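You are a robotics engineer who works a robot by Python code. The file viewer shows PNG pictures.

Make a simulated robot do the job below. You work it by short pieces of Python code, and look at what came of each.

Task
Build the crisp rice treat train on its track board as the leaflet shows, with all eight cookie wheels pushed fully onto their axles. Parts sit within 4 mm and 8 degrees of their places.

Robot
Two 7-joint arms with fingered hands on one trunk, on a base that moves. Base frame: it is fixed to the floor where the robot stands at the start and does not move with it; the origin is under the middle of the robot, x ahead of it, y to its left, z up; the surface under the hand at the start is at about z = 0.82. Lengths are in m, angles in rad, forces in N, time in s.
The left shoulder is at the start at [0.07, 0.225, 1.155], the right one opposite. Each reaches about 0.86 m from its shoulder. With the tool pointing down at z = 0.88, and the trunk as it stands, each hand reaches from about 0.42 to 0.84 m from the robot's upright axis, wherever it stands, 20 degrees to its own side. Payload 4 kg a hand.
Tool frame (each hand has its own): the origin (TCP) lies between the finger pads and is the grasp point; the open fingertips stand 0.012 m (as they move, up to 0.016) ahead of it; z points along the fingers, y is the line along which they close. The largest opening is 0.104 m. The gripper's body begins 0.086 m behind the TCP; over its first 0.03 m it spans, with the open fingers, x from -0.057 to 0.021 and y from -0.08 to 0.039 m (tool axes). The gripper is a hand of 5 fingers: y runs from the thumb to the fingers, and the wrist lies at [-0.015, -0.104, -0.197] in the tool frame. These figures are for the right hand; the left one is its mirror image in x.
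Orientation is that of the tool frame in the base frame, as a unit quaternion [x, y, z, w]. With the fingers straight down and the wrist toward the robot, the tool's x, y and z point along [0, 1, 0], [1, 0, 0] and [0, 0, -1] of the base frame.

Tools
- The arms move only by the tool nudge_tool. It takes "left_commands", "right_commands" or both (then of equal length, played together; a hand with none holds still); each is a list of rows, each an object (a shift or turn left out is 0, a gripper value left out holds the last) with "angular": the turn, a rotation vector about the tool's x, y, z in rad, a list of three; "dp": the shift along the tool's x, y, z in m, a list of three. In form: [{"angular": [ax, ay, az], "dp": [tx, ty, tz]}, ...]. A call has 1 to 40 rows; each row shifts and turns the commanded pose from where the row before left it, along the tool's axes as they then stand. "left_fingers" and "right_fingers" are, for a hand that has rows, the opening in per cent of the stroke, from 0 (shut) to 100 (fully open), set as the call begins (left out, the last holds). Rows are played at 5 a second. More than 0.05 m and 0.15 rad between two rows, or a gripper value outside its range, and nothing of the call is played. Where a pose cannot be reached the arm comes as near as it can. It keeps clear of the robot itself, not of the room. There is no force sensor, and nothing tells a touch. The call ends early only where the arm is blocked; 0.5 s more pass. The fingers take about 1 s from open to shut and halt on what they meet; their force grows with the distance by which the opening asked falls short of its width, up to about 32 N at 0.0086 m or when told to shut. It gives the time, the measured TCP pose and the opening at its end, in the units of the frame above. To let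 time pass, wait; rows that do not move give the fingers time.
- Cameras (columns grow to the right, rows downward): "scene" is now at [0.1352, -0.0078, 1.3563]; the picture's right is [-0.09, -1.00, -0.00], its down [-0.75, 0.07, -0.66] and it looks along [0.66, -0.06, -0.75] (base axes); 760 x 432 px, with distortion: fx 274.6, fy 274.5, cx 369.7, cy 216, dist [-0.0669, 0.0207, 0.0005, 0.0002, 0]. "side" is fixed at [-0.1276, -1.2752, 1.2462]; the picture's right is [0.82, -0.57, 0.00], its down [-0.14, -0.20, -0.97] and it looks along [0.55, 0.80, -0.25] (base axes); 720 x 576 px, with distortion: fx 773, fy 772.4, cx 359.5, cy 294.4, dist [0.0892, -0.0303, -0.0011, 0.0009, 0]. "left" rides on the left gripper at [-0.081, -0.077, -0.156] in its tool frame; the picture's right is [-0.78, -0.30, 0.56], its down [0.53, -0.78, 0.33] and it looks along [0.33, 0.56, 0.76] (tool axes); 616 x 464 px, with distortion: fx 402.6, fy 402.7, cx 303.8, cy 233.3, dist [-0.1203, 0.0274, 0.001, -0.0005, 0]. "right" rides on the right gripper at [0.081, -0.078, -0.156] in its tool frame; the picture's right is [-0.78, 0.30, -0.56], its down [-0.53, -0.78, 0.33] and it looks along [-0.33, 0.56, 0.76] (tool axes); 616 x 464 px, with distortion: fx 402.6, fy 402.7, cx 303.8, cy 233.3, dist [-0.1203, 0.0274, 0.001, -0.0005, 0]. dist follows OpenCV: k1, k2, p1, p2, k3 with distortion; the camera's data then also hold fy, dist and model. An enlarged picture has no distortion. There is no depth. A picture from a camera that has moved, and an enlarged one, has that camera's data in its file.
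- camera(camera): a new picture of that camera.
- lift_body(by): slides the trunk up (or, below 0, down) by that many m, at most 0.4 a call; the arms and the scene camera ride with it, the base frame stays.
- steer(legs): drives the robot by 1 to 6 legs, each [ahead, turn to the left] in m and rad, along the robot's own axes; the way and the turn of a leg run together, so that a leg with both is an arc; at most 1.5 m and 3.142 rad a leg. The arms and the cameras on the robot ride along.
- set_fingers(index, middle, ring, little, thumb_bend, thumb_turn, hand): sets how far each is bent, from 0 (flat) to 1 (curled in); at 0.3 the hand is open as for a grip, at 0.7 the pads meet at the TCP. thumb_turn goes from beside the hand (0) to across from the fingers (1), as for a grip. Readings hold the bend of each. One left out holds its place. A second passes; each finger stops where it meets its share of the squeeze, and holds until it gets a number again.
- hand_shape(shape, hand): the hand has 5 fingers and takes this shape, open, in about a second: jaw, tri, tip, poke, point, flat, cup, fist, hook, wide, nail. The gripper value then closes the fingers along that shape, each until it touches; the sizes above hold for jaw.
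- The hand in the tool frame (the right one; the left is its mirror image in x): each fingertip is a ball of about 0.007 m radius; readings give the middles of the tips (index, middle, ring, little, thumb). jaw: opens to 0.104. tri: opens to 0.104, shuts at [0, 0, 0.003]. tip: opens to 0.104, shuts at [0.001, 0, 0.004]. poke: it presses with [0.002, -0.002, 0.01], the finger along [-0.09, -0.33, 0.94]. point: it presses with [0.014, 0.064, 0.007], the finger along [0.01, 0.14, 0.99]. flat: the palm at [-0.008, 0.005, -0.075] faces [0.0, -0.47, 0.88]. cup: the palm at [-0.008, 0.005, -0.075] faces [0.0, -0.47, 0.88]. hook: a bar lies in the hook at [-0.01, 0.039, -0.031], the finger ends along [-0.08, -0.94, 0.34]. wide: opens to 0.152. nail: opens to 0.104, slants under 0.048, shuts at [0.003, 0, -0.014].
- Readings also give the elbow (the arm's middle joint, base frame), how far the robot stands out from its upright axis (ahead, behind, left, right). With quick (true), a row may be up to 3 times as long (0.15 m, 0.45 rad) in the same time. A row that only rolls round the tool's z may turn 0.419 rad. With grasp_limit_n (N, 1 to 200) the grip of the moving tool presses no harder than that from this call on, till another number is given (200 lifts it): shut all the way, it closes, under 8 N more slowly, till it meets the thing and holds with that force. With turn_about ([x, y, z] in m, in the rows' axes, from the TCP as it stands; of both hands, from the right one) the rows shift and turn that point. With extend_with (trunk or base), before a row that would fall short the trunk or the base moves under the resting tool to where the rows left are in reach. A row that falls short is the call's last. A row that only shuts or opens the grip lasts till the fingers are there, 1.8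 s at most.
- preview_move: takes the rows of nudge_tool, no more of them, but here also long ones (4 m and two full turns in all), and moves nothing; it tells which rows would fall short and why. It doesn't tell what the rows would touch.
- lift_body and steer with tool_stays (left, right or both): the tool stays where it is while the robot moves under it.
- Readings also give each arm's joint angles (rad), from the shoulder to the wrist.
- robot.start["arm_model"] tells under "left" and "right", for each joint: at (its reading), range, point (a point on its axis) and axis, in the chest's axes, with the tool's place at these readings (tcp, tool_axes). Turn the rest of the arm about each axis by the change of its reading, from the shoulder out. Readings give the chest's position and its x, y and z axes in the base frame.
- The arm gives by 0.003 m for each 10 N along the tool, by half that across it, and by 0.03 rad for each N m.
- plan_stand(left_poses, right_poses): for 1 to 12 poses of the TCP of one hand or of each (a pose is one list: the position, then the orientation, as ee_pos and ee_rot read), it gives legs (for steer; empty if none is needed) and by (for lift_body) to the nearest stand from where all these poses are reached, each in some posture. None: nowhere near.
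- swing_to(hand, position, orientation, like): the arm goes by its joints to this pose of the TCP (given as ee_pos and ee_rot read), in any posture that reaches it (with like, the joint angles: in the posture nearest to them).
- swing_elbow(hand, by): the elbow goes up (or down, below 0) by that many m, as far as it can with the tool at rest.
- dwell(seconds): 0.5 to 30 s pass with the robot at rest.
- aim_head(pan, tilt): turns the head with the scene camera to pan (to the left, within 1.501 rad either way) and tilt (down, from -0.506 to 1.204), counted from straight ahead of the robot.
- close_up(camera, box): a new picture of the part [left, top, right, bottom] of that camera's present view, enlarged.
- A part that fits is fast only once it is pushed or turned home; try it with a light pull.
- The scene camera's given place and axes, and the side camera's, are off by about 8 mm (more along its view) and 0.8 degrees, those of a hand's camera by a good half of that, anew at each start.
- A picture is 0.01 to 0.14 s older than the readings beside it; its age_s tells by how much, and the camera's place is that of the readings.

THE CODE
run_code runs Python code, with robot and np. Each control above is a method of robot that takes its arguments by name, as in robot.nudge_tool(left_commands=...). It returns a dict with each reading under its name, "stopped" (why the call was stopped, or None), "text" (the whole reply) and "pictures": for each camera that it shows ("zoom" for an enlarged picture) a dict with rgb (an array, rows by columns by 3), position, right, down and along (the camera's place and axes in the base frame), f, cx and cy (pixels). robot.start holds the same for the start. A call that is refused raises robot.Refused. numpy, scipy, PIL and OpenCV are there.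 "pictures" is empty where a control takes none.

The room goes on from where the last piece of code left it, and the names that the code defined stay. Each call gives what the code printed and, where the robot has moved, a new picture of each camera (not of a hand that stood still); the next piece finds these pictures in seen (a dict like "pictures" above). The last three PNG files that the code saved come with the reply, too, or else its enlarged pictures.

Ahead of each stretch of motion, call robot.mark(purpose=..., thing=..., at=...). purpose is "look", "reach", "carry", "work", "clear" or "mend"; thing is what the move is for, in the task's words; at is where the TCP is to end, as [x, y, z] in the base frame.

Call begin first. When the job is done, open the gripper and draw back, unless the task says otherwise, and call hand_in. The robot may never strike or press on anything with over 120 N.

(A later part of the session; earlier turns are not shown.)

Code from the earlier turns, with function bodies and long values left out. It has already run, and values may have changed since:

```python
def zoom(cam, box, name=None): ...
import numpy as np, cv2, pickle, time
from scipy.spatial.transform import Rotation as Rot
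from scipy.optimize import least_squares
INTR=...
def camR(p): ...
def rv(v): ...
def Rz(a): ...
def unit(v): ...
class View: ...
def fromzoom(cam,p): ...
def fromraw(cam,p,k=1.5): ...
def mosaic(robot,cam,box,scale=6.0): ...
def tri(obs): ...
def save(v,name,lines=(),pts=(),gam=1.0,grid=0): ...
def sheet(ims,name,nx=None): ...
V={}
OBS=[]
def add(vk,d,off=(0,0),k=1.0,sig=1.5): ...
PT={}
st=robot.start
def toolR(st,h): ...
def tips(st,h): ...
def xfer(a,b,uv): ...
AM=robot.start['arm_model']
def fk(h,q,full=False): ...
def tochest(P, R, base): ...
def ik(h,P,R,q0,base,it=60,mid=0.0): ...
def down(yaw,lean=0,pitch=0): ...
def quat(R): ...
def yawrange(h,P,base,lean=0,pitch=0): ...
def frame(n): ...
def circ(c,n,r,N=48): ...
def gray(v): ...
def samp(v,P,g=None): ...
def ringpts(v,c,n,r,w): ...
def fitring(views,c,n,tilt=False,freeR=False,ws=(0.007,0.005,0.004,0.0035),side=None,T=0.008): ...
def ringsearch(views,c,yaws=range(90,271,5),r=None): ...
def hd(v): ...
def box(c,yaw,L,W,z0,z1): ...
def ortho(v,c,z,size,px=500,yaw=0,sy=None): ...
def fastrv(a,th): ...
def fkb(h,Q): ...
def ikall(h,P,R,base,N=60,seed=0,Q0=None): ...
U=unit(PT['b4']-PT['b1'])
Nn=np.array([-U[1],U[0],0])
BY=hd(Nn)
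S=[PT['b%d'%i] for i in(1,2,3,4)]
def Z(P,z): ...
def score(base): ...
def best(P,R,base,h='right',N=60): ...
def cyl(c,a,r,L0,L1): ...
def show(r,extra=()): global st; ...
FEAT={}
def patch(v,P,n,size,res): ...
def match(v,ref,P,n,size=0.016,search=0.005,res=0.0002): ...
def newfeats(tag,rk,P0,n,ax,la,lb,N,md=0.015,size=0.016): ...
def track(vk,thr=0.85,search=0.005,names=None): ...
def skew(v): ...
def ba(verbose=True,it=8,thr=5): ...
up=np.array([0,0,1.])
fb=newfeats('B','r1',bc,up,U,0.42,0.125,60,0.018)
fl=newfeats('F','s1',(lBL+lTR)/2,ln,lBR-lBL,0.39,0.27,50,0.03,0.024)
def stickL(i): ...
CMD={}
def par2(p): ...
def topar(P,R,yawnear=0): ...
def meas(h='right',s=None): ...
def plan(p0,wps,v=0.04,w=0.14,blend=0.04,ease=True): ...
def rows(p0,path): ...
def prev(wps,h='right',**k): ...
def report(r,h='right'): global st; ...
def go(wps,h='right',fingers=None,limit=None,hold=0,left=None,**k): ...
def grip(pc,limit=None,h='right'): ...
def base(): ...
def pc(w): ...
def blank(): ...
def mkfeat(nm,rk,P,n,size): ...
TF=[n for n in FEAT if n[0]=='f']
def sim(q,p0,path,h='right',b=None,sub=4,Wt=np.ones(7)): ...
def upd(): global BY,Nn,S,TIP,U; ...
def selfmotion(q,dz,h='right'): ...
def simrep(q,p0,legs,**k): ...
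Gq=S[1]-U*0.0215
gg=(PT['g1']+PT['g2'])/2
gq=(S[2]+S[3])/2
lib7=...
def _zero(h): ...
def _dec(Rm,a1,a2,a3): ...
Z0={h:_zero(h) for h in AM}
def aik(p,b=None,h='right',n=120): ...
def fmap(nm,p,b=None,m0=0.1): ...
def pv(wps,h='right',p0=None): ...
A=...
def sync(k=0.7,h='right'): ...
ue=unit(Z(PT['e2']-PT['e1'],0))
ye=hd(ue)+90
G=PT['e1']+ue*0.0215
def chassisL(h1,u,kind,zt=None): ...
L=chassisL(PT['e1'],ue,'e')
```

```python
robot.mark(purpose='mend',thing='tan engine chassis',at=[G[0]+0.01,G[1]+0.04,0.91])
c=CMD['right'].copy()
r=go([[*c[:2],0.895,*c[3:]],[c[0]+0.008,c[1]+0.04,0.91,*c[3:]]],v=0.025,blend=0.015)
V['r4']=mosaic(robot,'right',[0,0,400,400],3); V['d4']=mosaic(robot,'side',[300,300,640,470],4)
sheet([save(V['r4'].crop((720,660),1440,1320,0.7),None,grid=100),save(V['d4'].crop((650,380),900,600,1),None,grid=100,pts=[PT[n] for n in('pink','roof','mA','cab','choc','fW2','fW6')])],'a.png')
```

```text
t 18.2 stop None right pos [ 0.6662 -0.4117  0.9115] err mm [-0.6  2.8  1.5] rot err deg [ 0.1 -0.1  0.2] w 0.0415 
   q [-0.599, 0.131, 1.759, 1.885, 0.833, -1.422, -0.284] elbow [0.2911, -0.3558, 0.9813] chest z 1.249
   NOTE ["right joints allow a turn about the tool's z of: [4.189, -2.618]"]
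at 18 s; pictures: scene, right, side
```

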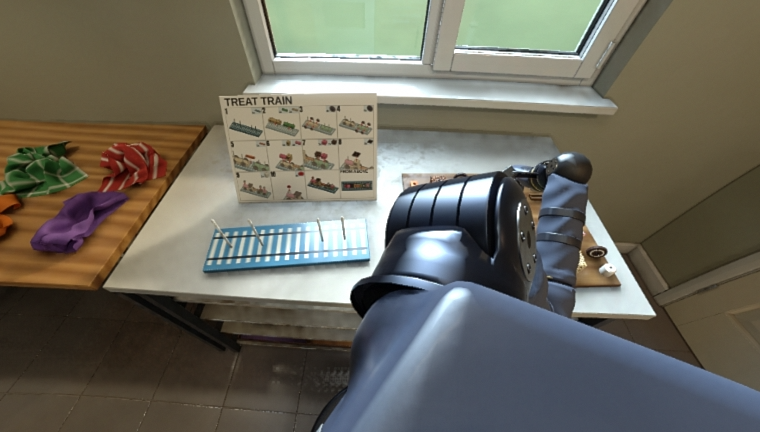

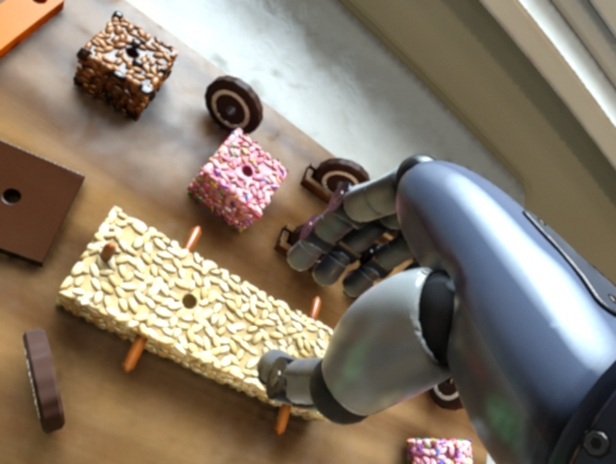

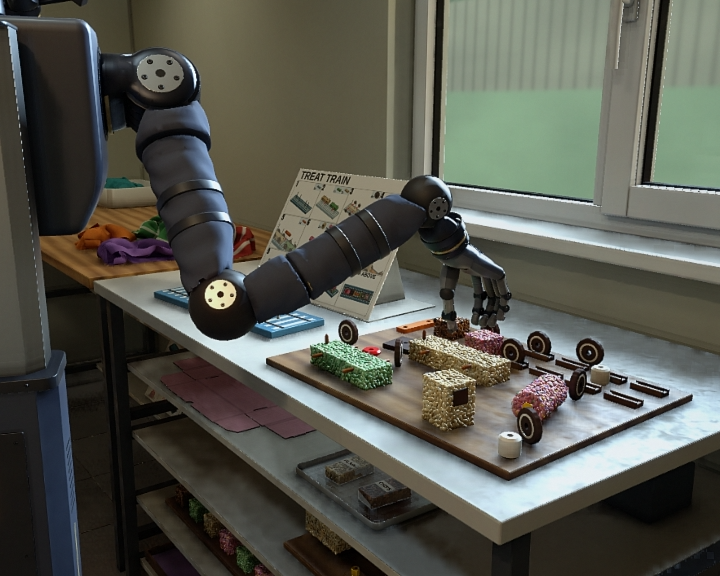

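```python
lib8=r'''
def patch2(v,P,a,b,size,res):
    m=int(round(size/res/2)); s=np.arange(-m,m+1)*res; G=P+s[None,:,None]*a+s[:,None,None]*b; p,R=v.pose()
    if ((P-p)@R)[2]<0.03: return None
    q=v.proj(G).astype(np.float32); h,w=v.rgb.shape[:2]; c=q[m,m]
    if not(5<c[0]<w-5 and 5<c[1]<h-5): return None
    x0,y0=max(int(q[...,0].min()),0),max(int(q[...,1].min()),0); g=gray(v)[y0:int(q[...,1].max())+2,x0:int(q[...,0].max())+2]; k=np.linalg.norm(q[0,0]-q[0,-1])/(2*m)
    if k>1.3: g=cv2.GaussianBlur(g,(0,0),0.4*k)
    return cv2.GaussianBlur(cv2.remap(g,q[...,0]-x0,q[...,1]-y0,cv2.INTER_LINEAR),(0,0),1.0)
def peak(C):
    j,i=np.unravel_index(C.argmax(),C.shape)
    if min(i,j)<1 or i>C.shape[1]-2 or j>C.shape[0]-2: return None
    di=0.5*(C[j,i-1]-C[j,i+1])/(C[j,i-1]-2*C[j,i]+C[j,i+1]); dj=0.5*(C[j-1,i]-C[j+1,i])/(C[j-1,i]-2*C[j,i]+C[j+1,i]); c=(C.shape[0]-1)/2
    return i+di-c,j+dj-c,C[j,i]
class Part:
    def __init__(s,t,R,wire): s.t=np.array(t,float); s.R=R; s.F=[]; s.wire=wire
    def w(s,P): return s.t+np.asarray(P)@s.R.T
    def lines(s): return [s.w(L) for L in s.wire]
    def learn(s,v,pts,a=(1,0,0),b=(0,1,0),size=0.014,res=0.0002):
        for P in pts:
            A=patch2(v,s.w(P),s.R@a,s.R@b,size,res)
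            if A is not None: s.F.append((np.array(P,float),np.array(a,float),np.array(b,float),A,size,res))
    def find(s,v,t0,yaws,span=0.06,ref=None,size=0.04):
        best=(-1,)
        for y in yaws:
            R=Rz(np.radians(y)); B=patch2(v,np.array(t0),R[:,0],R[:,1],size+2*span,0.0004); pk=peak(cv2.matchTemplate(B,ref,cv2.TM_CCOEFF_NORMED))
            if pk and pk[2]>best[0]: best=(pk[2],t0+R@[pk[0]*4e-4,pk[1]*4e-4,0],R)
        s.t,s.R=best[1:]; return best[0]
    def track(s,views,flat=False,searches=(0.005,0.002,0.001),thr=0.6,extra=(),prior=(0.004,0.05)):
        for se in searches:
            ob=list(extra)
            for v in views:
                for P,a,b,A,size,res in s.F:
                    Pw=s.w(P); aw,bw=s.R@a,s.R@b
                    if np.cross(aw,bw)@unit(v.pose()[0]-Pw)<0.18: continue
                    B=patch2(v,Pw,aw,bw,size+2*se,res)
                    if B is None or B.std()<2: continue
                    pk=peak(cv2.matchTemplate(B,A,cv2.TM_CCOEFF_NORMED))
                    if pk and pk[2]>thr: ob.append((v,P,v.proj(Pw+(aw*pk[0]+bw*pk[1])*res)))
            if len(ob)<2: print('few matches',len(ob)); return 0
            def un(x): return s.t+x[:3]*[1,1,0 if flat else 1],rv(x[3:]*[0 if flat else 1,0 if flat else 1,1])@s.R
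            def res_(x):
                t,R=un(x); return np.concatenate([(v.proj(t+R@P)-uv)/v.f*np.linalg.norm(v.pos0-t)/0.0002 for v,P,uv in ob]+[x[:3]/prior[0],x[3:]/prior[1]])
            o=least_squares(res_,np.zeros(6),x_scale=[1e-3]*3+[.02]*3,loss='cauchy'); s.t,s.R=un(o.x)
        print('  track',len(ob),'med err mm %.2f'%(np.median(np.abs(o.fun))*0.2),'t',s.t,'ypr',np.round(Rot.from_matrix(s.R).as_euler('ZYX',degrees=True),2)); return len(ob)
    def hold(s):
        P,R=meas(); s.tl=R.T@(s.t-P); s.Rl=R.T@s.R; print('  in hand',np.round(s.tl*1000,1))
    def ride(s):
        P,R=meas(); s.t=P+R@s.tl; s.R=R@s.Rl
    def toolfor(s,t,R,yawnear):
        Rt=R@s.Rl.T; return topar(np.asarray(t)-Rt@s.tl,Rt,yawnear)
def snap(cam,P,size,scale=None):
    """sharp picture round the world point P"""
    p=robot.camera(camera=cam)['pictures'][cam]; v=View(cam,None,INTR[cam][0],INTR[cam][2],INTR[cam][3],p['position'],camR(p)); pp,R=v.pose(); q=(np.asarray(P)-pp)@R
    fx,fy,cx,cy,d=INTR[cam]; uv=cv2.projectPoints(q[None],np.zeros(3),np.zeros(3),np.array([[fx,0,cx],[0,fy,cy],[0,0,1]]),np.array(d,float))[0].ravel(); h=size/2*fx/q[2]
    return mosaic(robot,cam,[uv[0]-h,uv[1]-h,uv[0]+h,uv[1]+h],scale or (3.5 if cam in('left','right') else 6))
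'''
open('lib8.py','w').write(lib8); exec(lib8)
TAN=Part(PT['e1'],Rz(np.radians(hd(ue))),chassisL(np.zeros(3),[1,0,0],'e'))
ref=patch2(V['r2'],TAN.t,TAN.R[:,0],TAN.R[:,1],0.04,0.0004)
TAN.learn(V['r2'],[(x,y,0.0006) for x in np.arange(-0.036,0.05,0.012) for y in(-0.015,0,0.015)])
TAN.learn(V['r0'],[(x,y,0.0006) for x in np.arange(0.054,0.104,0.012) for y in(-0.015,0,0.015)])
TAN.learn(V['d0'],[(x,-0.025,-0.016) for x in(-0.045,-0.03,0.005,0.02)],a=(1,0,0),b=(0,0,1),size=0.02)
TAN.learn(V['d0'],[(0.112,y,-0.012) for y in(-0.012,0)],a=(0,1,0),b=(0,0,1),size=0.016)
print(TAN.find(V['r4'],TAN.t+[0.01,0.05,0],hd(ue)+np.arange(-10,11,2),0.03,ref))
TAN.track([V['r4'],V['d4']],flat=True)
TF=[n for n in TF if not n.startswith('fe')]
for k in('r4','d4'):
    out=[]
    for nm in TF:
        rk,n,size=FEAT[nm]; m=match(V[k],V[rk],PT[nm],n,size,0.005)
        if m and m[1]>0.7: out.append((nm,round(np.linalg.norm(m[0]-PT[nm])*1000,1)))
    print(k,[(a,float(b)) for a,b in out])
sheet([save(V['r4'].around(TAN.t,0.16,700),None,lines=TAN.lines()),save(V['d4'].around(TAN.t,0.2,700),None,lines=TAN.lines())],'a.png')
```

```text
0.9457661
  track 56 med err mm 0.15 t [ 0.6594 -0.3749  0.8632] ypr [-84.74   0.     0.  ]
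r4 [('fpink', 0.2), ('fchoc', 0.4)]
d4 [('fW1', 0.1), ('fW4', 0.1), ('fW5', 0.1), ('fW8', 0.4), ('fg1', 0.4), ('froof', 0.5), ('fred', 0.1), ('fcpF', 0.6), ('fcpN', 0.5), ('fmB', 0.1)]
at 18 s; pictures: a.png
```

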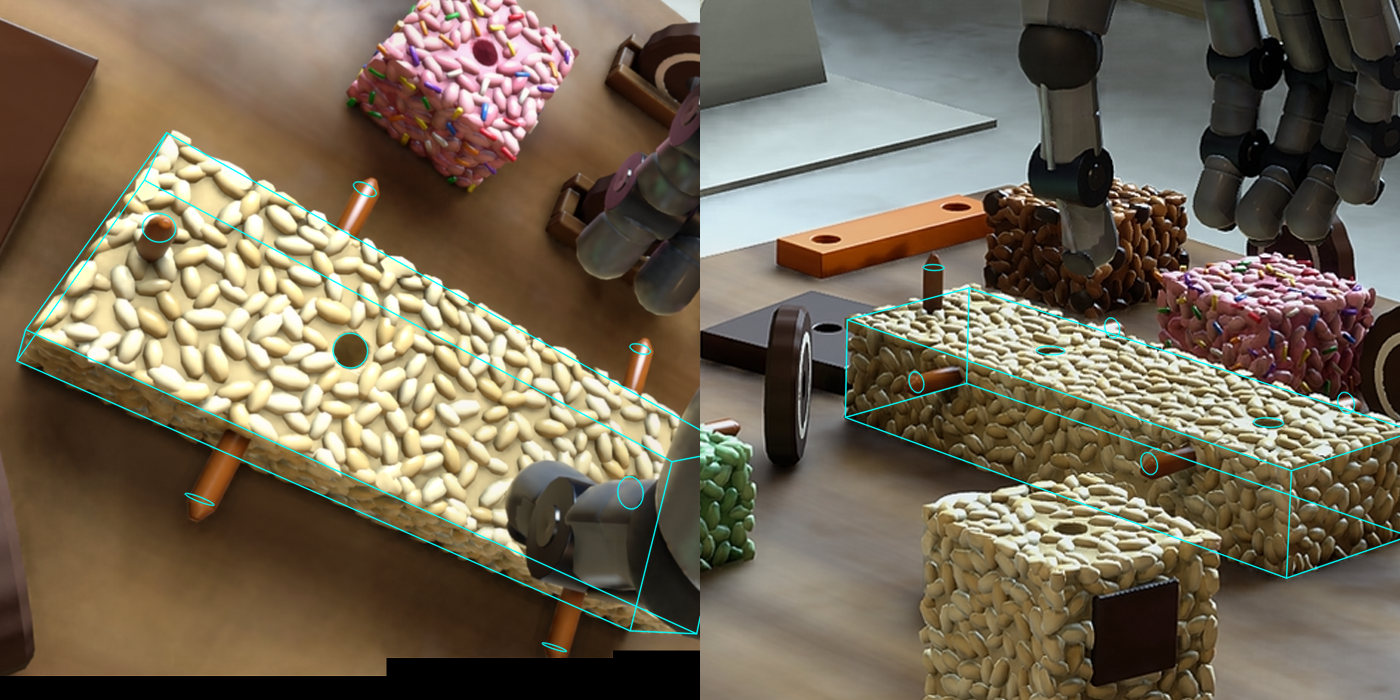

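```python
def perr(h='right'): return np.linalg.norm(meas(h)[0]-CMD[h][:3])
sync()
G=TAN.w([0.0215,0,0]); ye=hd(TAN.R[:,0])+90
robot.mark(purpose='reach',thing='tan engine chassis',at=[*G[:2],G[2]-0.007])
r=go([[*G[:2],0.885,ye,0,0]],fingers=pc(0.068),v=0.012); sync(0.5)
t_old=TAN.t.copy(); v=snap('right',TAN.t,0.09); n=TAN.track([v],flat=True)
if n>8 and np.linalg.norm(TAN.t-t_old)<0.002:
    r=go([[*G[:2],G[2]-0.007,ye,0,0]],v=0.015)
    if perr()<0.003: r=grip(pc(0.042),15)
v=snap('right',TAN.t,0.11); d=snap('side',G+[0,0,0.04],0.22); TAN.track([v,d]); TAN.hold()
sheet([save(v.around(TAN.t,0.13,600),None,lines=TAN.lines(),pts=list(tips(st,'right'))),save(d.around(G+[0,0,0.04],0.2,600),None,lines=TAN.lines()+[np.array([TAN.w([x,0,0]),TAN.w([x,0,h])]) for x,h in((0,0.08),(0.082,0.088))])],'a.png')
```

```text
t 19.3 stop None right pos [ 0.6615 -0.3974  0.8863] err mm [ 0.1 -1.1  1.3] rot err deg [ 0.   0.  -0.3] w 0.0673 
   q [-0.562, 0.082, 1.709, 1.892, 0.803, -1.37, -0.309] elbow [0.2778, -0.3396, 0.9733] chest z 1.249
   NOTE ["right joints allow a turn about the tool's z of: [4.363, -3.142]"]
  track 26 med err mm 0.06 t [ 0.659  -0.3752  0.8632] ypr [-84.83   0.     0.  ]
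t 20.0 stop None right pos [ 0.6624 -0.3989  0.8557] err mm [ 1.  -2.6 -0.5] rot err deg [ 0.   0.  -0.3] w 0.0673 
   q [-0.522, 0.059, 1.688, 1.836, 0.775, -1.306, -0.365] elbow [0.2753, -0.3245, 0.9666] chest z 1.2497
   NOTE ["right joints allow a turn about the tool's z of: [4.189, -3.142]"]
t 21.1 stop None right pos [ 0.6624 -0.3988  0.8556] err mm [ 1.  -2.5 -0.6] rot err deg [ 0.   0.  -0.3] w 0.0466 
   q [-0.522, 0.059, 1.688, 1.836, 0.775, -1.306, -0.365] elbow [0.2745, -0.3247, 0.9656] chest z 1.2497
   NOTE ["right joints allow a turn about the tool's z of: [4.189, -3.142]"]
   tips [[0.0067, 0.0311, 0.0038], [-0.0109, 0.0303, 0.003], [-0.0277, 0.031, -0.0004], [-0.0432, 0.0299, -0.0121], [0.0003, -0.03, 0.0028]] bend [0.51, 0.52, 0.52, 0.55, 0.53, 1.0]
  track 39 med err mm 0.11 t [ 0.6615 -0.3745  0.8634] ypr [-87.1   -0.04   0.37]
  in hand [24.3  1.2 -7.8]
at 21 s; pictures: scene, right, side, a.png
```

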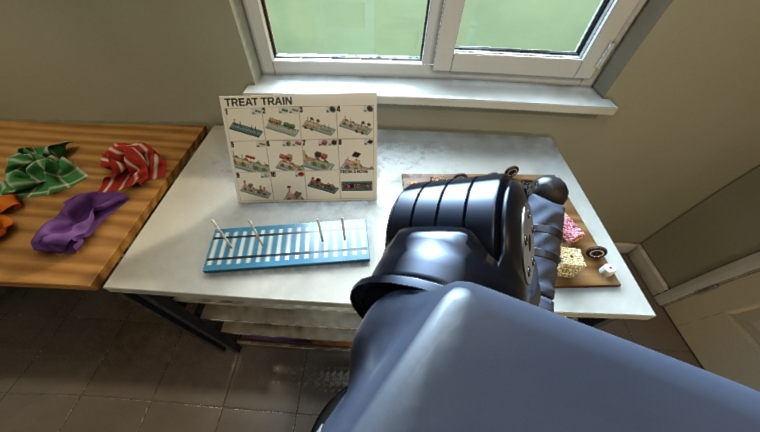

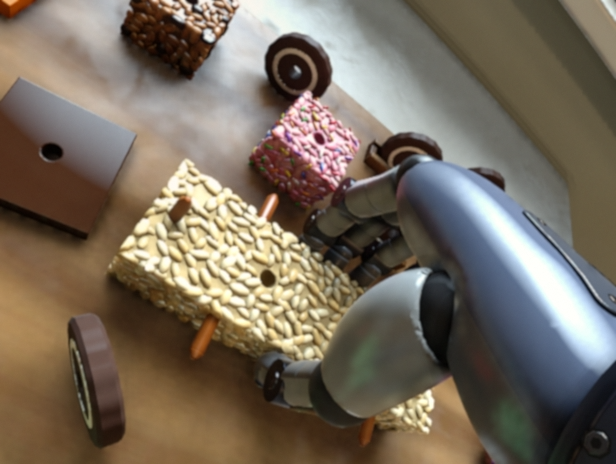

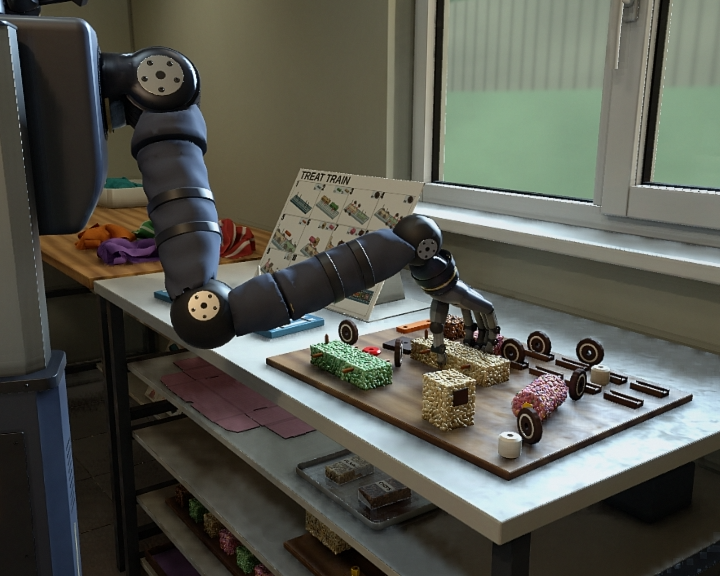

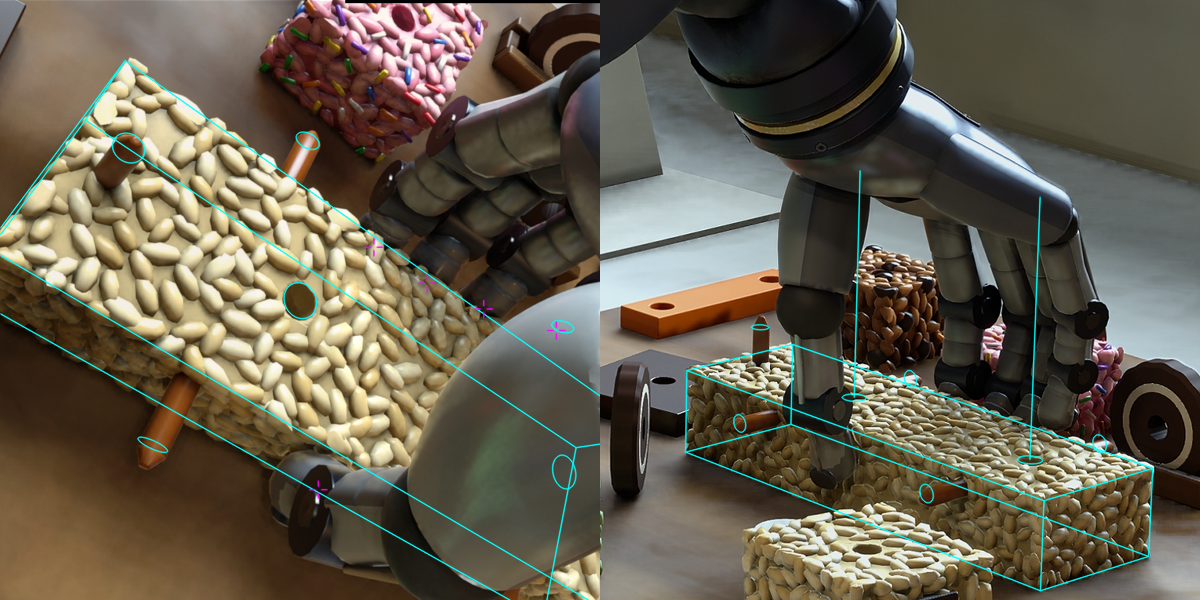

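```python
CMD['right'][:3]+=[0.0004,-0.0007,-0.0005]
Rt=Rz(np.radians(hd(-U))); hov=TAN.toolfor(Z(S[1],TIP[0]+0.03+0.008),Rt,189); print(hov)
robot.mark(purpose='carry',thing='tan engine chassis',at=hov[:3].tolist())
c=CMD['right'].copy()
r=go([[*c[:2],0.90,*c[3:],0.02],[*c[:2],0.97,*c[3:],0.035],[0.61,-0.08,1.01,100,0,0],[*hov[:2],1.005,hov[3]-5,0,0],[*hov,0.01]],v=0.045,blend=0.05)
TAN.ride(); v=snap('right',TAN.t,0.12); d=snap('side',TAN.w([0.03,0,-0.03]),0.22); s=snap('scene',TAN.w([0.03,0,-0.03]),0.24)
TAN.track([v]); TAN.hold()
SL=sum([stickL(i) for i in(1,2,3,4)],[])
sheet([save(v.around(TAN.t,0.13,600),None,lines=TAN.lines()),save(d.around(TAN.w([0.03,0,-0.03]),0.16,600),None,lines=TAN.lines()+SL,gam=0.7),save(s.around(TAN.w([0.03,0,-0.03]),0.22,600),None,lines=TAN.lines()+SL,gam=0.7)],'a.png')
```

```text
[  0.5228   0.2381   0.9848 191.2425   0.0567   0.3671]
t 27.4 stop None right pos [0.5235 0.2381 0.9856] err mm [ 0.7 -0.   0.8] rot err deg [-0.1  0.  -0.2] w 0.0453 
   q [1.047, 0.792, -0.857, 1.241, 1.765, -1.868, -1.682] elbow [0.5834, -0.0315, 1.1399] chest z 1.2492
   NOTE ["right joints allow a turn about the tool's z of: [4.189, -1.396]"]
  track 18 med err mm 0.05 t [0.5284 0.2173 0.9923] ypr [99.09  1.01 -0.53]
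  in hand [21.4 -0.8 -6.6]
at 27 s; pictures: scene, right, side, a.png
```

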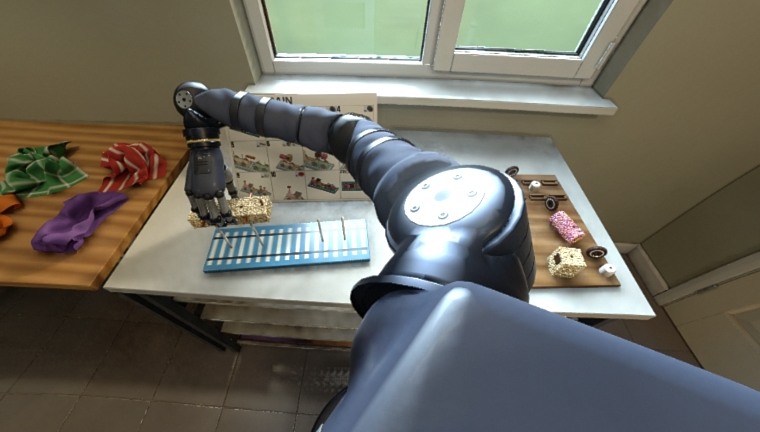

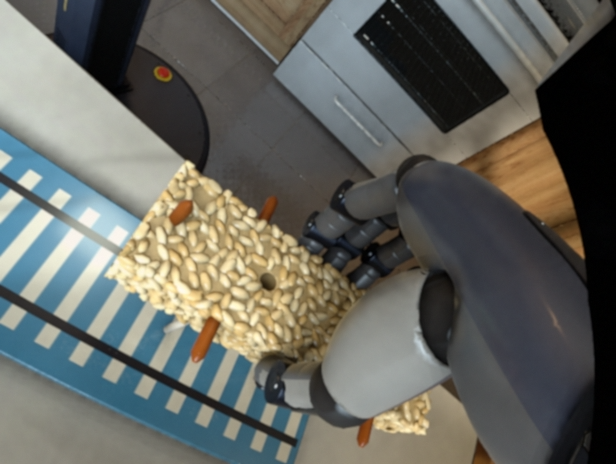

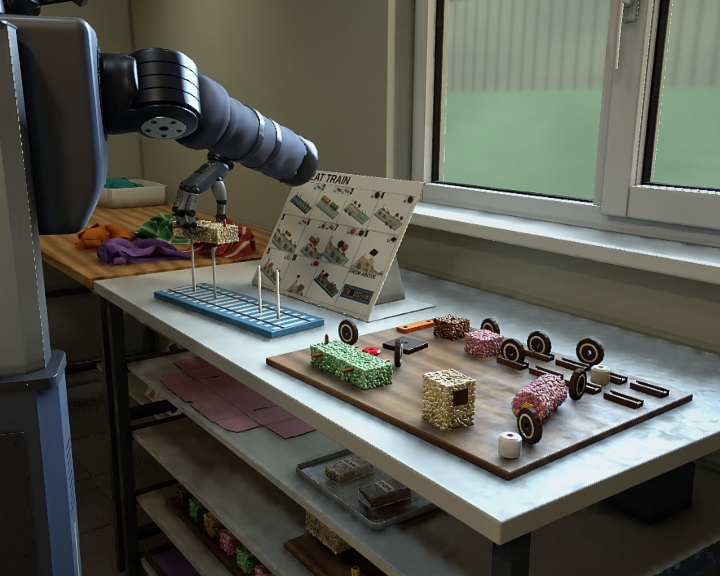

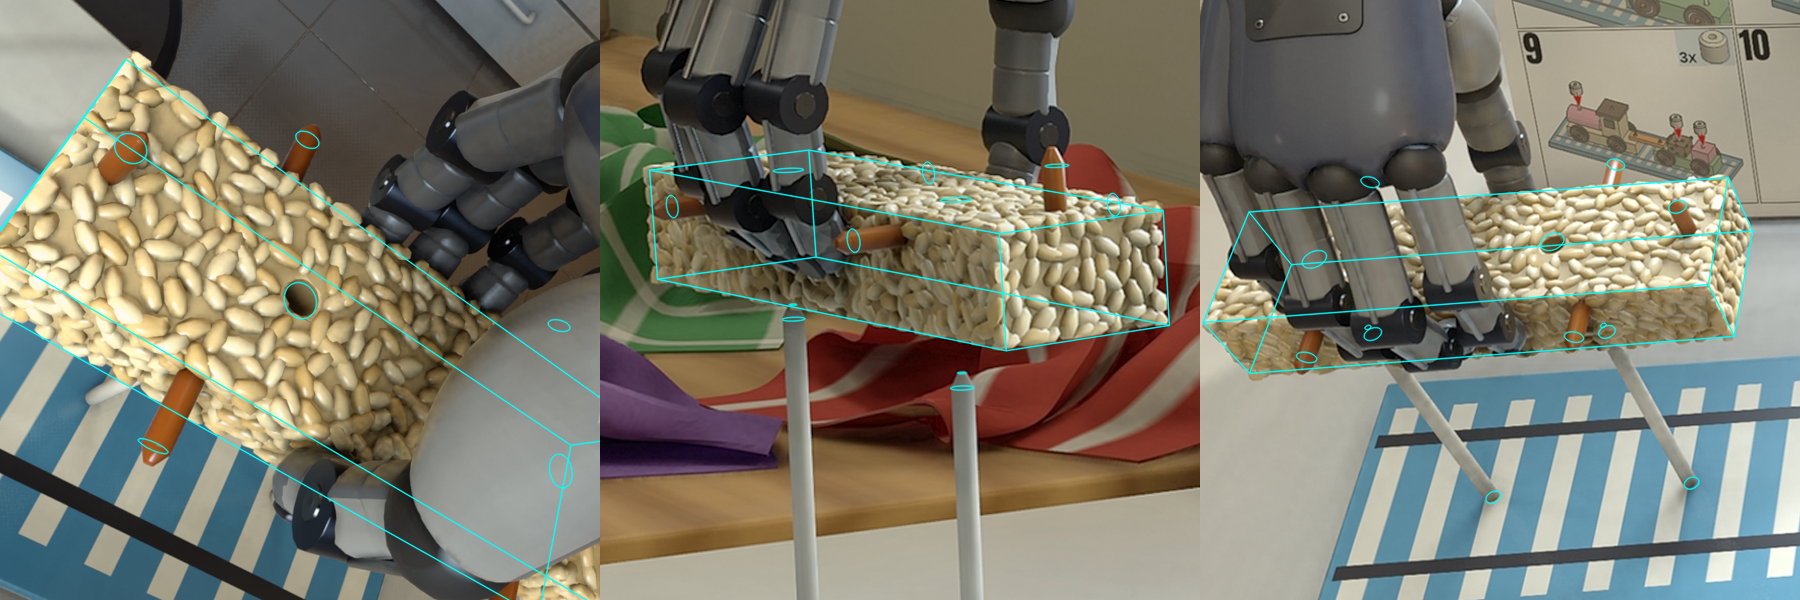

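```python
P0,R0=meas('right',robot.start); p=robot.start['pictures']['right']; MT=R0.T@(p['position']-P0); MR=R0.T@camR(p); print(MT)
ex=np.array([[0,1,0],[1,0,0],[0,0,-1.]])
def toolof(v): R=v.R0@MR.T; return v.pos0-R@MT,R
print(toolof(v)[0],meas()[0],np.degrees(Rot.from_matrix(toolof(v)[1]@meas()[1].T).as_rotvec()))
V['r5']=mosaic(robot,'right',[0,130,330,464],3.5); V['s5']=mosaic(robot,'scene',[180,150,380,280],6)
print([track(k,0.85,0.004,fb+fl) for k in('r5','s5')], track('r4',0.8,0.003,TF)); ba(); upd()
dc=d.around(TAN.w([0.03,0,-0.03]),0.16,600); 
def dpt(v,uv): return (v,uv)
ex_=[(dc,np.array([-0.048,0,0.0175]),np.array([452,147.5])),(dc,np.array([-0.0135,0.0437,-0.0046]),np.array([237,242.]))]
TAN.track([V['r5']]); TAN.track([V['r5'],V['s5']],extra=ex_)
def holeerr(part,hs,ii,H):
    for h_,i in zip(hs,ii):
        for zz in(0,-H):
            e=part.w([h_,0,zz])-Z(S[i],TIP[i]); print('   stick',i+1,'top' if zz==0 else 'bottom','along %.1f across %.1f above tip %.1f'%(e@U*1e3,e@Nn*1e3,e[2]*1e3))
holeerr(TAN,(0,0.082),(1,0),0.03); print(V['r5'].d*1e3,V['s5'].d*1e3, toolof(V['r5'])[0])
SL=sum([stickL(i) for i in(1,2,3,4)],[])
sheet([save(V['r5'].around(TAN.t,0.13,600),None,lines=TAN.lines()+SL),save(d.around(TAN.w([0.03,0,-0.02]),0.14,700),None,lines=TAN.lines()+SL,gam=0.7),save(V['s5'].around(TAN.w([-0.01,0,-0.01]),0.11,600),None,lines=TAN.lines()+SL,gam=0.7)],'a.png')
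```

```text
[ 0.0815 -0.0768 -0.1542]
[0.5247 0.2387 0.9865] [0.5235 0.2381 0.9856] [-0.0711 -0.1421  0.164 ]
[23, 69] 2
scene [-5.1 -2.3  3.3  0.6  3.9 -4.9] +- [0.6 0.6 0.5 1.  0.9 0.9]
side [ 0.9  0.2  5.5  2.7 -2.2 -3.7] +- [1.1 0.8 1.2 0.7 0.9 0.7]
left [3.7 2.9 0.2 6.6 0.8 1.3] +- [0.7 0.7 0.6 1.6 1.6 1.4]
right [ 2.4 -0.9  0.4 -0.6  0.5 10.3] +- [0.4 0.4 0.4 1.1 1.1 1. ]
{'s0': (171, 0.3), 'r0': (55, 0.3), 'd0': (112, 0.3), 'l0': (80, 0.2), 'r1': (91, 0.2), 's1': (96, 0.2), 'd1': (66, 0.2), 'r2': (16, 0.4), 's1t': (4, 0.1), 'r5': (23, 0.3), 's5': (69, 0.2), 'r4': (2, 0.8)} outliers 5
b1 [0.5135 0.2957 0.8369] [0.78 0.7  0.54]
b4 [0.561  0.0017 0.8368] [0.49 0.43 0.68]
mC [ 0.5102 -0.667   0.8585] [0.69 0.74 0.61]
  big d r2 [ 0.   0.4  0.9 -1.5  0.7 -0.6]
  track 18 med err mm 0.05 t [0.5281 0.2169 0.9925] ypr [99.09  0.91 -0.5 ]
  track 30 med err mm 0.08 t [0.5283 0.2168 0.9928] ypr [99.17  1.26 -0.76]
   stick 2 top along -1.8 across 2.1 above tip 46.1
   stick 2 bottom along -1.1 across 2.5 above tip 16.1
   stick 1 top along -1.8 across 2.0 above tip 36.7
   stick 1 bottom along -1.1 across 2.4 above tip 6.7
[-0.0974 -0.172   0.0086 -0.209   0.2422  0.1103] [ 0.2238 -0.0589 -0.1095 -0.0438  0.0621 -0.0111] [0.5247 0.2387 0.9865]
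at 27 s; pictures: none, as the robot has not moved
```

```python
def rel(t0,R0_,t1,R1_,h='right'):
    """tool target that takes the held thing from (t0,R0) to (t1,R1), by a relative move"""
    P,R=par2(CMD[h]); D=R1_@R0_.T; return topar(np.asarray(t1)+D@(P-t0),D@R,CMD[h][3])
def locate(v,names=None,thr=0.8,search=0.004,quiet=False):
    """correct this view's pose against the board and leaflet features"""
    ob=[]
    for nm in (names or fb+fl):
        rk,n,size=FEAT[nm]; P=PT[nm]; uv=REFUV[nm]; Pr=V[rk].onplane(uv,P,n); m=match(v,V[rk],Pr,n,size,search)
        if m and m[1]>thr: ob.append((P,v.proj(m[0])))
    if len(ob)<3: print('  locate: few',len(ob)); return 0
    P=np.array([o[0] for o in ob]); uv=np.array([o[1] for o in ob]); sg=np.maximum(0.7,v.f*0.00015/np.linalg.norm(P-v.pos0,axis=1))[:,None]
    def res(x): v.d=x; return np.r_[((v.proj(P)-uv)/sg).ravel(),x[:3]/8e-4,x[3:]/1.5e-3]
    o=least_squares(res,np.zeros(6),x_scale=1e-3,loss='cauchy',f_scale=2); v.d=o.x
    if not quiet: print('  locate',v.cam,len(ob),'d',np.round(o.x*1e3,1),'med',round(float(np.median(np.abs(o.fun))),2))
    return len(ob)
REFUV={nm:[o[2] for o in OBS if o[0]==FEAT[nm][0] and o[1]==nm][0] for nm in FEAT}
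TAN.track([V['r5'],V['s5']],extra=ex_)
TAN.learn(d,[(-0.058,y,-0.015) for y in(-0.012,0,0.012)],a=(0,-1,0),b=(0,0,1),size=0.018)
TAN.learn(d,[(x,0.025,-0.018) for x in(-0.045,-0.03,0.09)],a=(-1,0,0),b=(0,0,1),size=0.018)
Rt=Rz(np.radians(hd(-U)))
def moveto(part,t,R,**k):
    r=go([rel(part.t,part.R,t,R)],**k); part.t=np.array(t,float); part.R=R; return r
moveto(TAN,Z(S[1],TIP[0]+0.032),Rt,v=0.005)
def look3(P,size=0.2):
    v=mosaic(robot,'right',[0,130,330,464],3); d=snap('side',P,size); s=snap('scene',P+[0,0,-0.02],size+0.12); locate(v); locate(s); return v,d,s
v,d,s=look3(TAN.w([0.03,0,-0.02])); TAN.track([v,d,s]); holeerr(TAN,(0,0.082),(1,0),0.03)
sheet([save(v.around(TAN.t,0.13,600),None,lines=TAN.lines()+SL),save(d.around(TAN.w([0.03,0,-0.02]),0.14,600),None,lines=TAN.lines()+SL,gam=0.7),save(s.around(TAN.w([-0.01,0,-0.01]),0.11,600),None,lines=TAN.lines()+SL,gam=0.7)],'a.png')
```

```text
track 30 med err mm 0.08 t [0.5283 0.2168 0.9928] ypr [99.17  1.26 -0.76]
t 28.2 stop None right pos [0.5201 0.2352 0.979 ] err mm [-0.8 -1.   0.1] rot err deg [0.1 0.  0. ] w 0.045 
   q [1.03, 0.812, -0.869, 1.257, 1.791, -1.827, -1.707] elbow [0.585, -0.0388, 1.1383] chest z 1.2516
   NOTE ["right joints allow a turn about the tool's z of: [4.189, -1.571]"]
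  locate right 21 d [-0.4 -0.3 -1.5 -0.6 -0.1 -0.1] med 0.19
  locate scene 58 d [-0.1  0.  -0.4  0.   0.4  0. ] med 0.11
  track 34 med err mm 0.07 t [0.5271 0.2145 0.9859] ypr [99.66 -0.43  0.31]
   stick 2 top along 0.2 across 0.5 above tip 39.3
   stick 2 bottom along 0.0 across 0.3 above tip 9.3
   stick 1 top along 0.3 across -0.3 above tip 32.2
   stick 1 bottom along 0.0 across -0.4 above tip 2.2
at 28 s; pictures: scene, right, side, a.png
```

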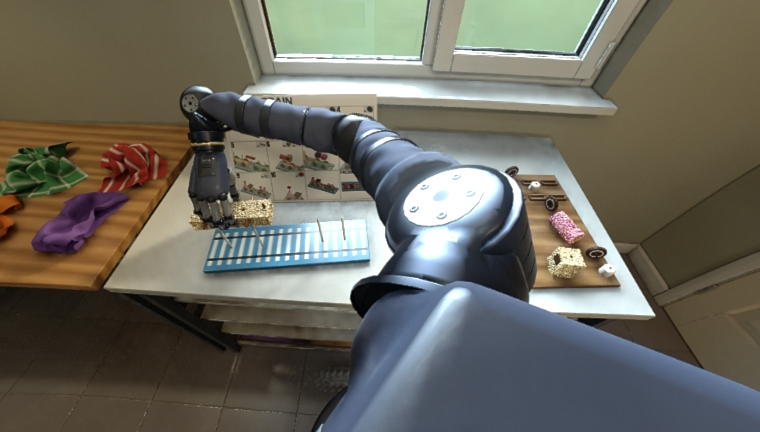

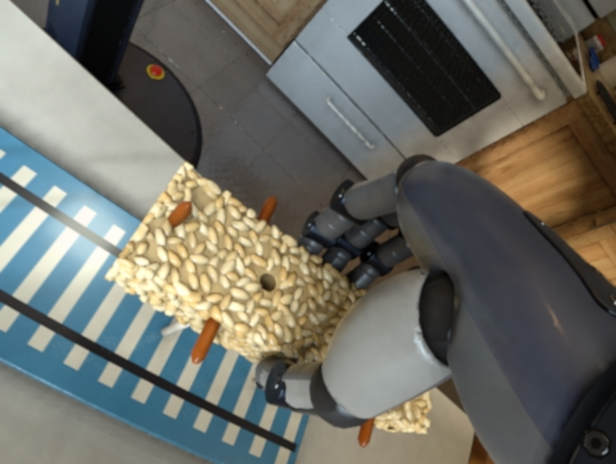

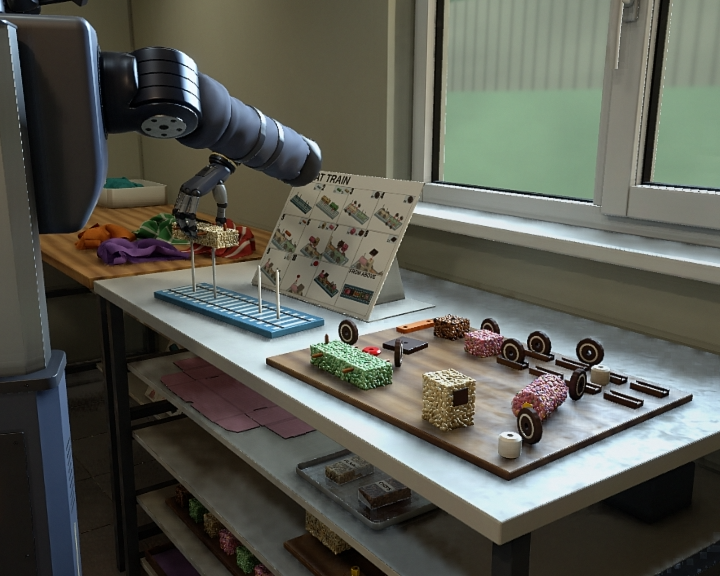

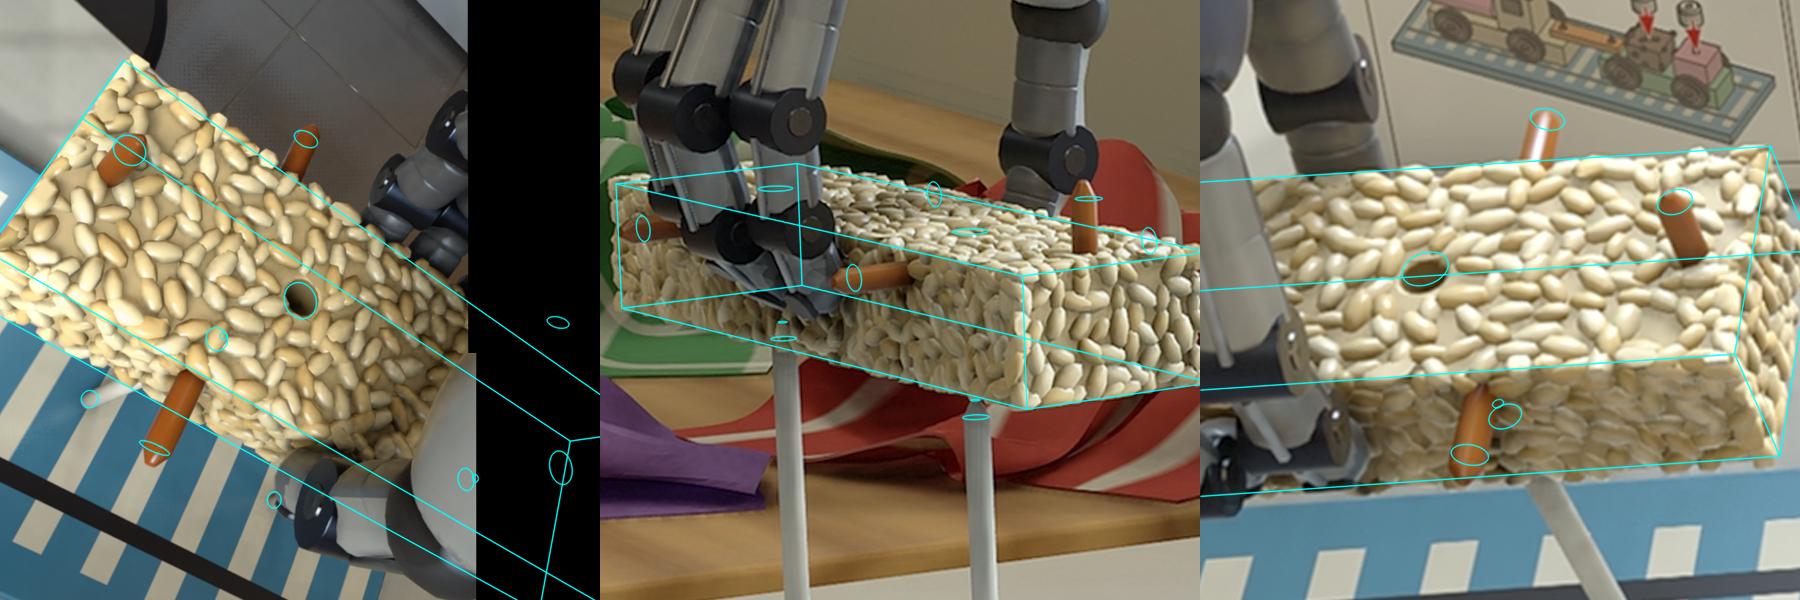

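```python
def incam(part,v):
    p,R=v.pose(); return R.T@(part.t-p),R.T@part.R
def slip(part,ref,P=None):
    v=snap('right',part.t if P is None else P,0.09); p,R=v.pose(); t0,R0_=part.t.copy(),part.R.copy(); part.t=p+R@ref[0]; part.R=R@ref[1]; a=part.t.copy(); Ra=part.R.copy()
    n=part.track([v]); e=np.linalg.norm(part.t-a); an=np.degrees(Rot.from_matrix(part.R@Ra.T).magnitude()); print('  slip mm %.1f deg %.1f'%(e*1e3,an)); part.t,part.R=t0,R0_; return n>4 and e<0.002 and an<2.5
ref=incam(TAN,v)
robot.mark(purpose='carry',thing='tan engine chassis',at=[*CMD['right'][:2],0.86])
moveto(TAN,Z(S[1],TIP[0]+0.008),Rt,v=0.006)
if slip(TAN,ref) and perr()<0.004:
    moveto(TAN,Z(S[1],S[1][2]+0.03+0.022),Rt,v=0.012)
v,d,s=look3(TAN.w([0.03,0,0.02]),0.24); TAN.track([v,d,s]); holeerr(TAN,(0,0.082),(1,0),0.03)
sheet([save(v.around(TAN.t,0.15,600),None,lines=TAN.lines()+SL),save(d.around(TAN.w([0.03,0,0.02]),0.2,600),None,lines=SL,gam=0.7),save(s.around(TAN.w([0.03,0,0.03]),0.2,600),None,lines=SL,gam=0.7)],'a.png')
```

```text
t 30.0 stop None right pos [0.5216 0.2357 0.9561] err mm [ 1.  -0.6  1. ] rot err deg [ 0.2 -0.1  0.1] w 0.0451 
   q [0.998, 0.799, -0.878, 1.237, 1.761, -1.798, -1.733] elbow [0.581, -0.0407, 1.1307] chest z 1.2516
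   NOTE ["right joints allow a turn about the tool's z of: [4.189, -1.571]"]
  track 17 med err mm 0.05 t [0.5272 0.2144 0.9621] ypr [98.9  -0.54 -0.35]
  slip mm 0.3 deg 0.7
t 32.1 stop None right pos [0.5225 0.236  0.8819] err mm [ 1.9 -0.3  0.3] rot err deg [-0.1  0.1  0.1] w 0.0452 
   q [0.906, 0.745, -0.901, 1.122, 1.693, -1.707, -1.864] elbow [0.5655, -0.0379, 1.1058] chest z 1.2516
   NOTE ["right joints allow a turn about the tool's z of: [3.316, -1.396]"]
  locate right 15 d [ 0.1  0.1  0.3 -0.1 -0.  -1.4] med 0.3
  locate scene 39 d [-0.1  0.2  0.1  0.3  0.2 -0.2] med 0.17
  track 26 med err mm 0.04 t [0.5273 0.2141 0.889 ] ypr [99.06 -0.17 -0.43]
   stick 2 top along 0.7 across 0.6 above tip -57.7
   stick 2 bottom along 0.6 across 0.8 above tip -87.7
   stick 1 top along 0.7 across 0.7 above tip -65.1
   stick 1 bottom along 0.6 across 0.9 above tip -95.1
at 32 s; pictures: scene, right, side, a.png
```

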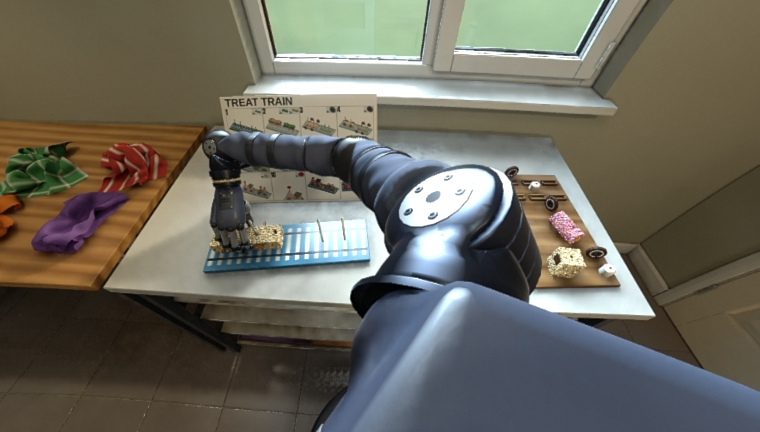

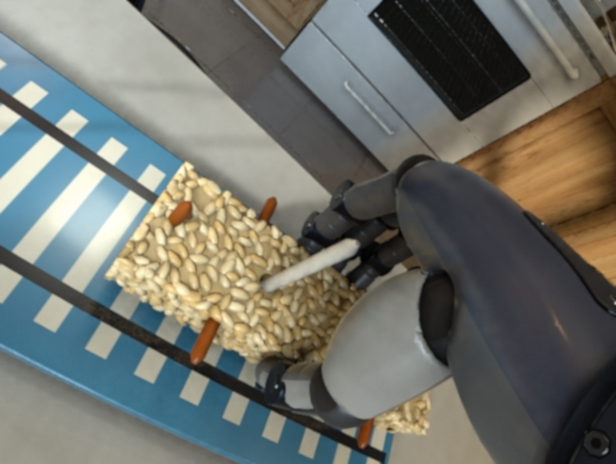

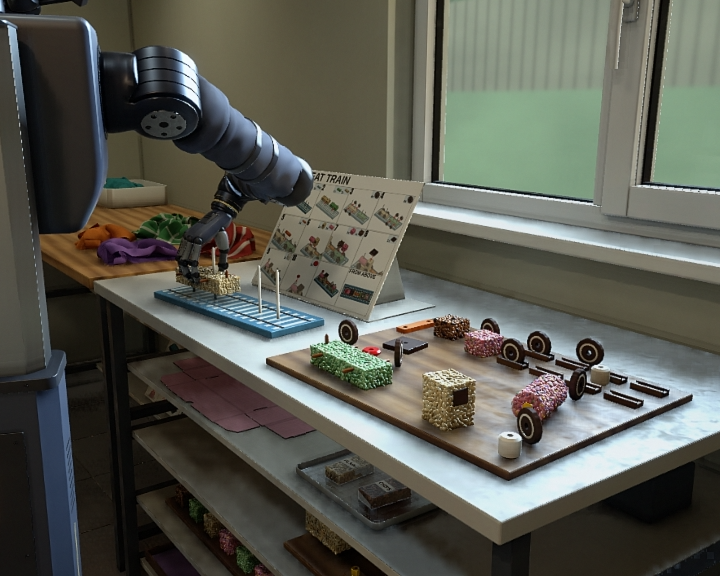

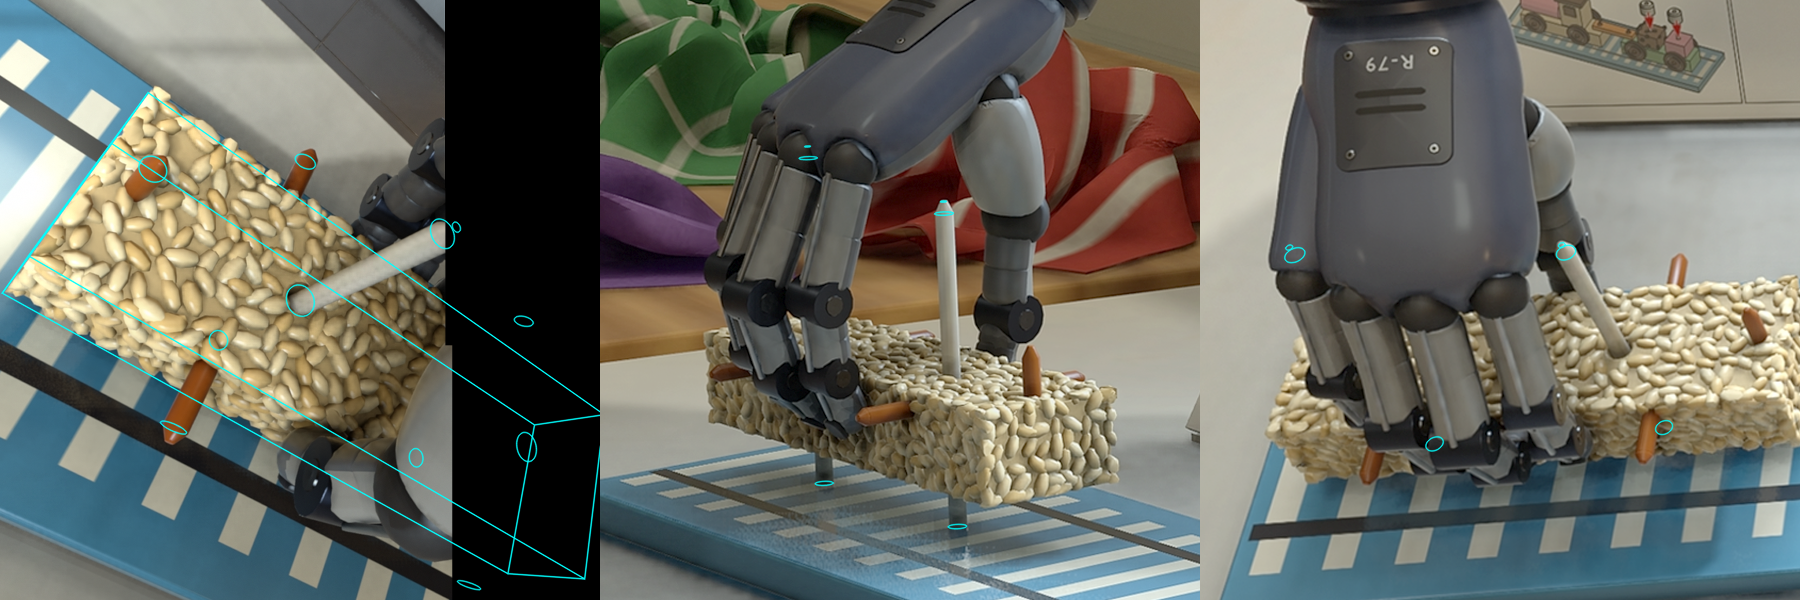

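```python
Rt=Rz(np.radians(hd(-U)))
moveto(TAN,Z(S[1],S[1][2]+0.0295),Rt,v=0.005)
v,d,s=look3(TAN.w([0.03,0,0.02]),0.22); TAN.track([v,d,s]); holeerr(TAN,(0,0.082),(1,0),0.03); print(TAN.t[2]-S[1][2])
sheet([save(d.around(TAN.w([0.0,0,-0.01]),0.14,700),None,lines=SL,gam=0.7),save(s.around(TAN.w([0.03,0,0.03]),0.2,700),None,lines=SL,gam=0.7)],'a.png')
```

```text
t 33.5 stop None right pos [0.5212 0.2356 0.8596] err mm [ 1.4 -1.2  0.6] rot err deg [ 0.2  0.1 -0.2] w 0.0452 
   q [0.887, 0.719, -0.904, 1.066, 1.679, -1.684, -1.909] elbow [0.5624, -0.0314, 1.0959] chest z 1.2516
   NOTE ["right joints allow a turn about the tool's z of: [3.491, -1.396]"]
  locate right 11 d [-0.2 -0.2  0.4  0.2 -0.3  0.1] med 0.26
  locate scene 31 d [-0.1  0.2  0.2  0.1  0.3  0.1] med 0.19
  track 27 med err mm 0.05 t [0.5271 0.2147 0.8677] ypr [99.13 -0.12 -0.31]
   stick 2 top along 0.1 across 0.5 above tip -79.0
   stick 2 bottom along 0.0 across 0.7 above tip -109.0
   stick 1 top along 0.1 across 0.6 above tip -86.5
   stick 1 bottom along 0.0 across 0.7 above tip -116.5
0.030778514702692217
at 34 s; pictures: scene, right, side, a.png
```

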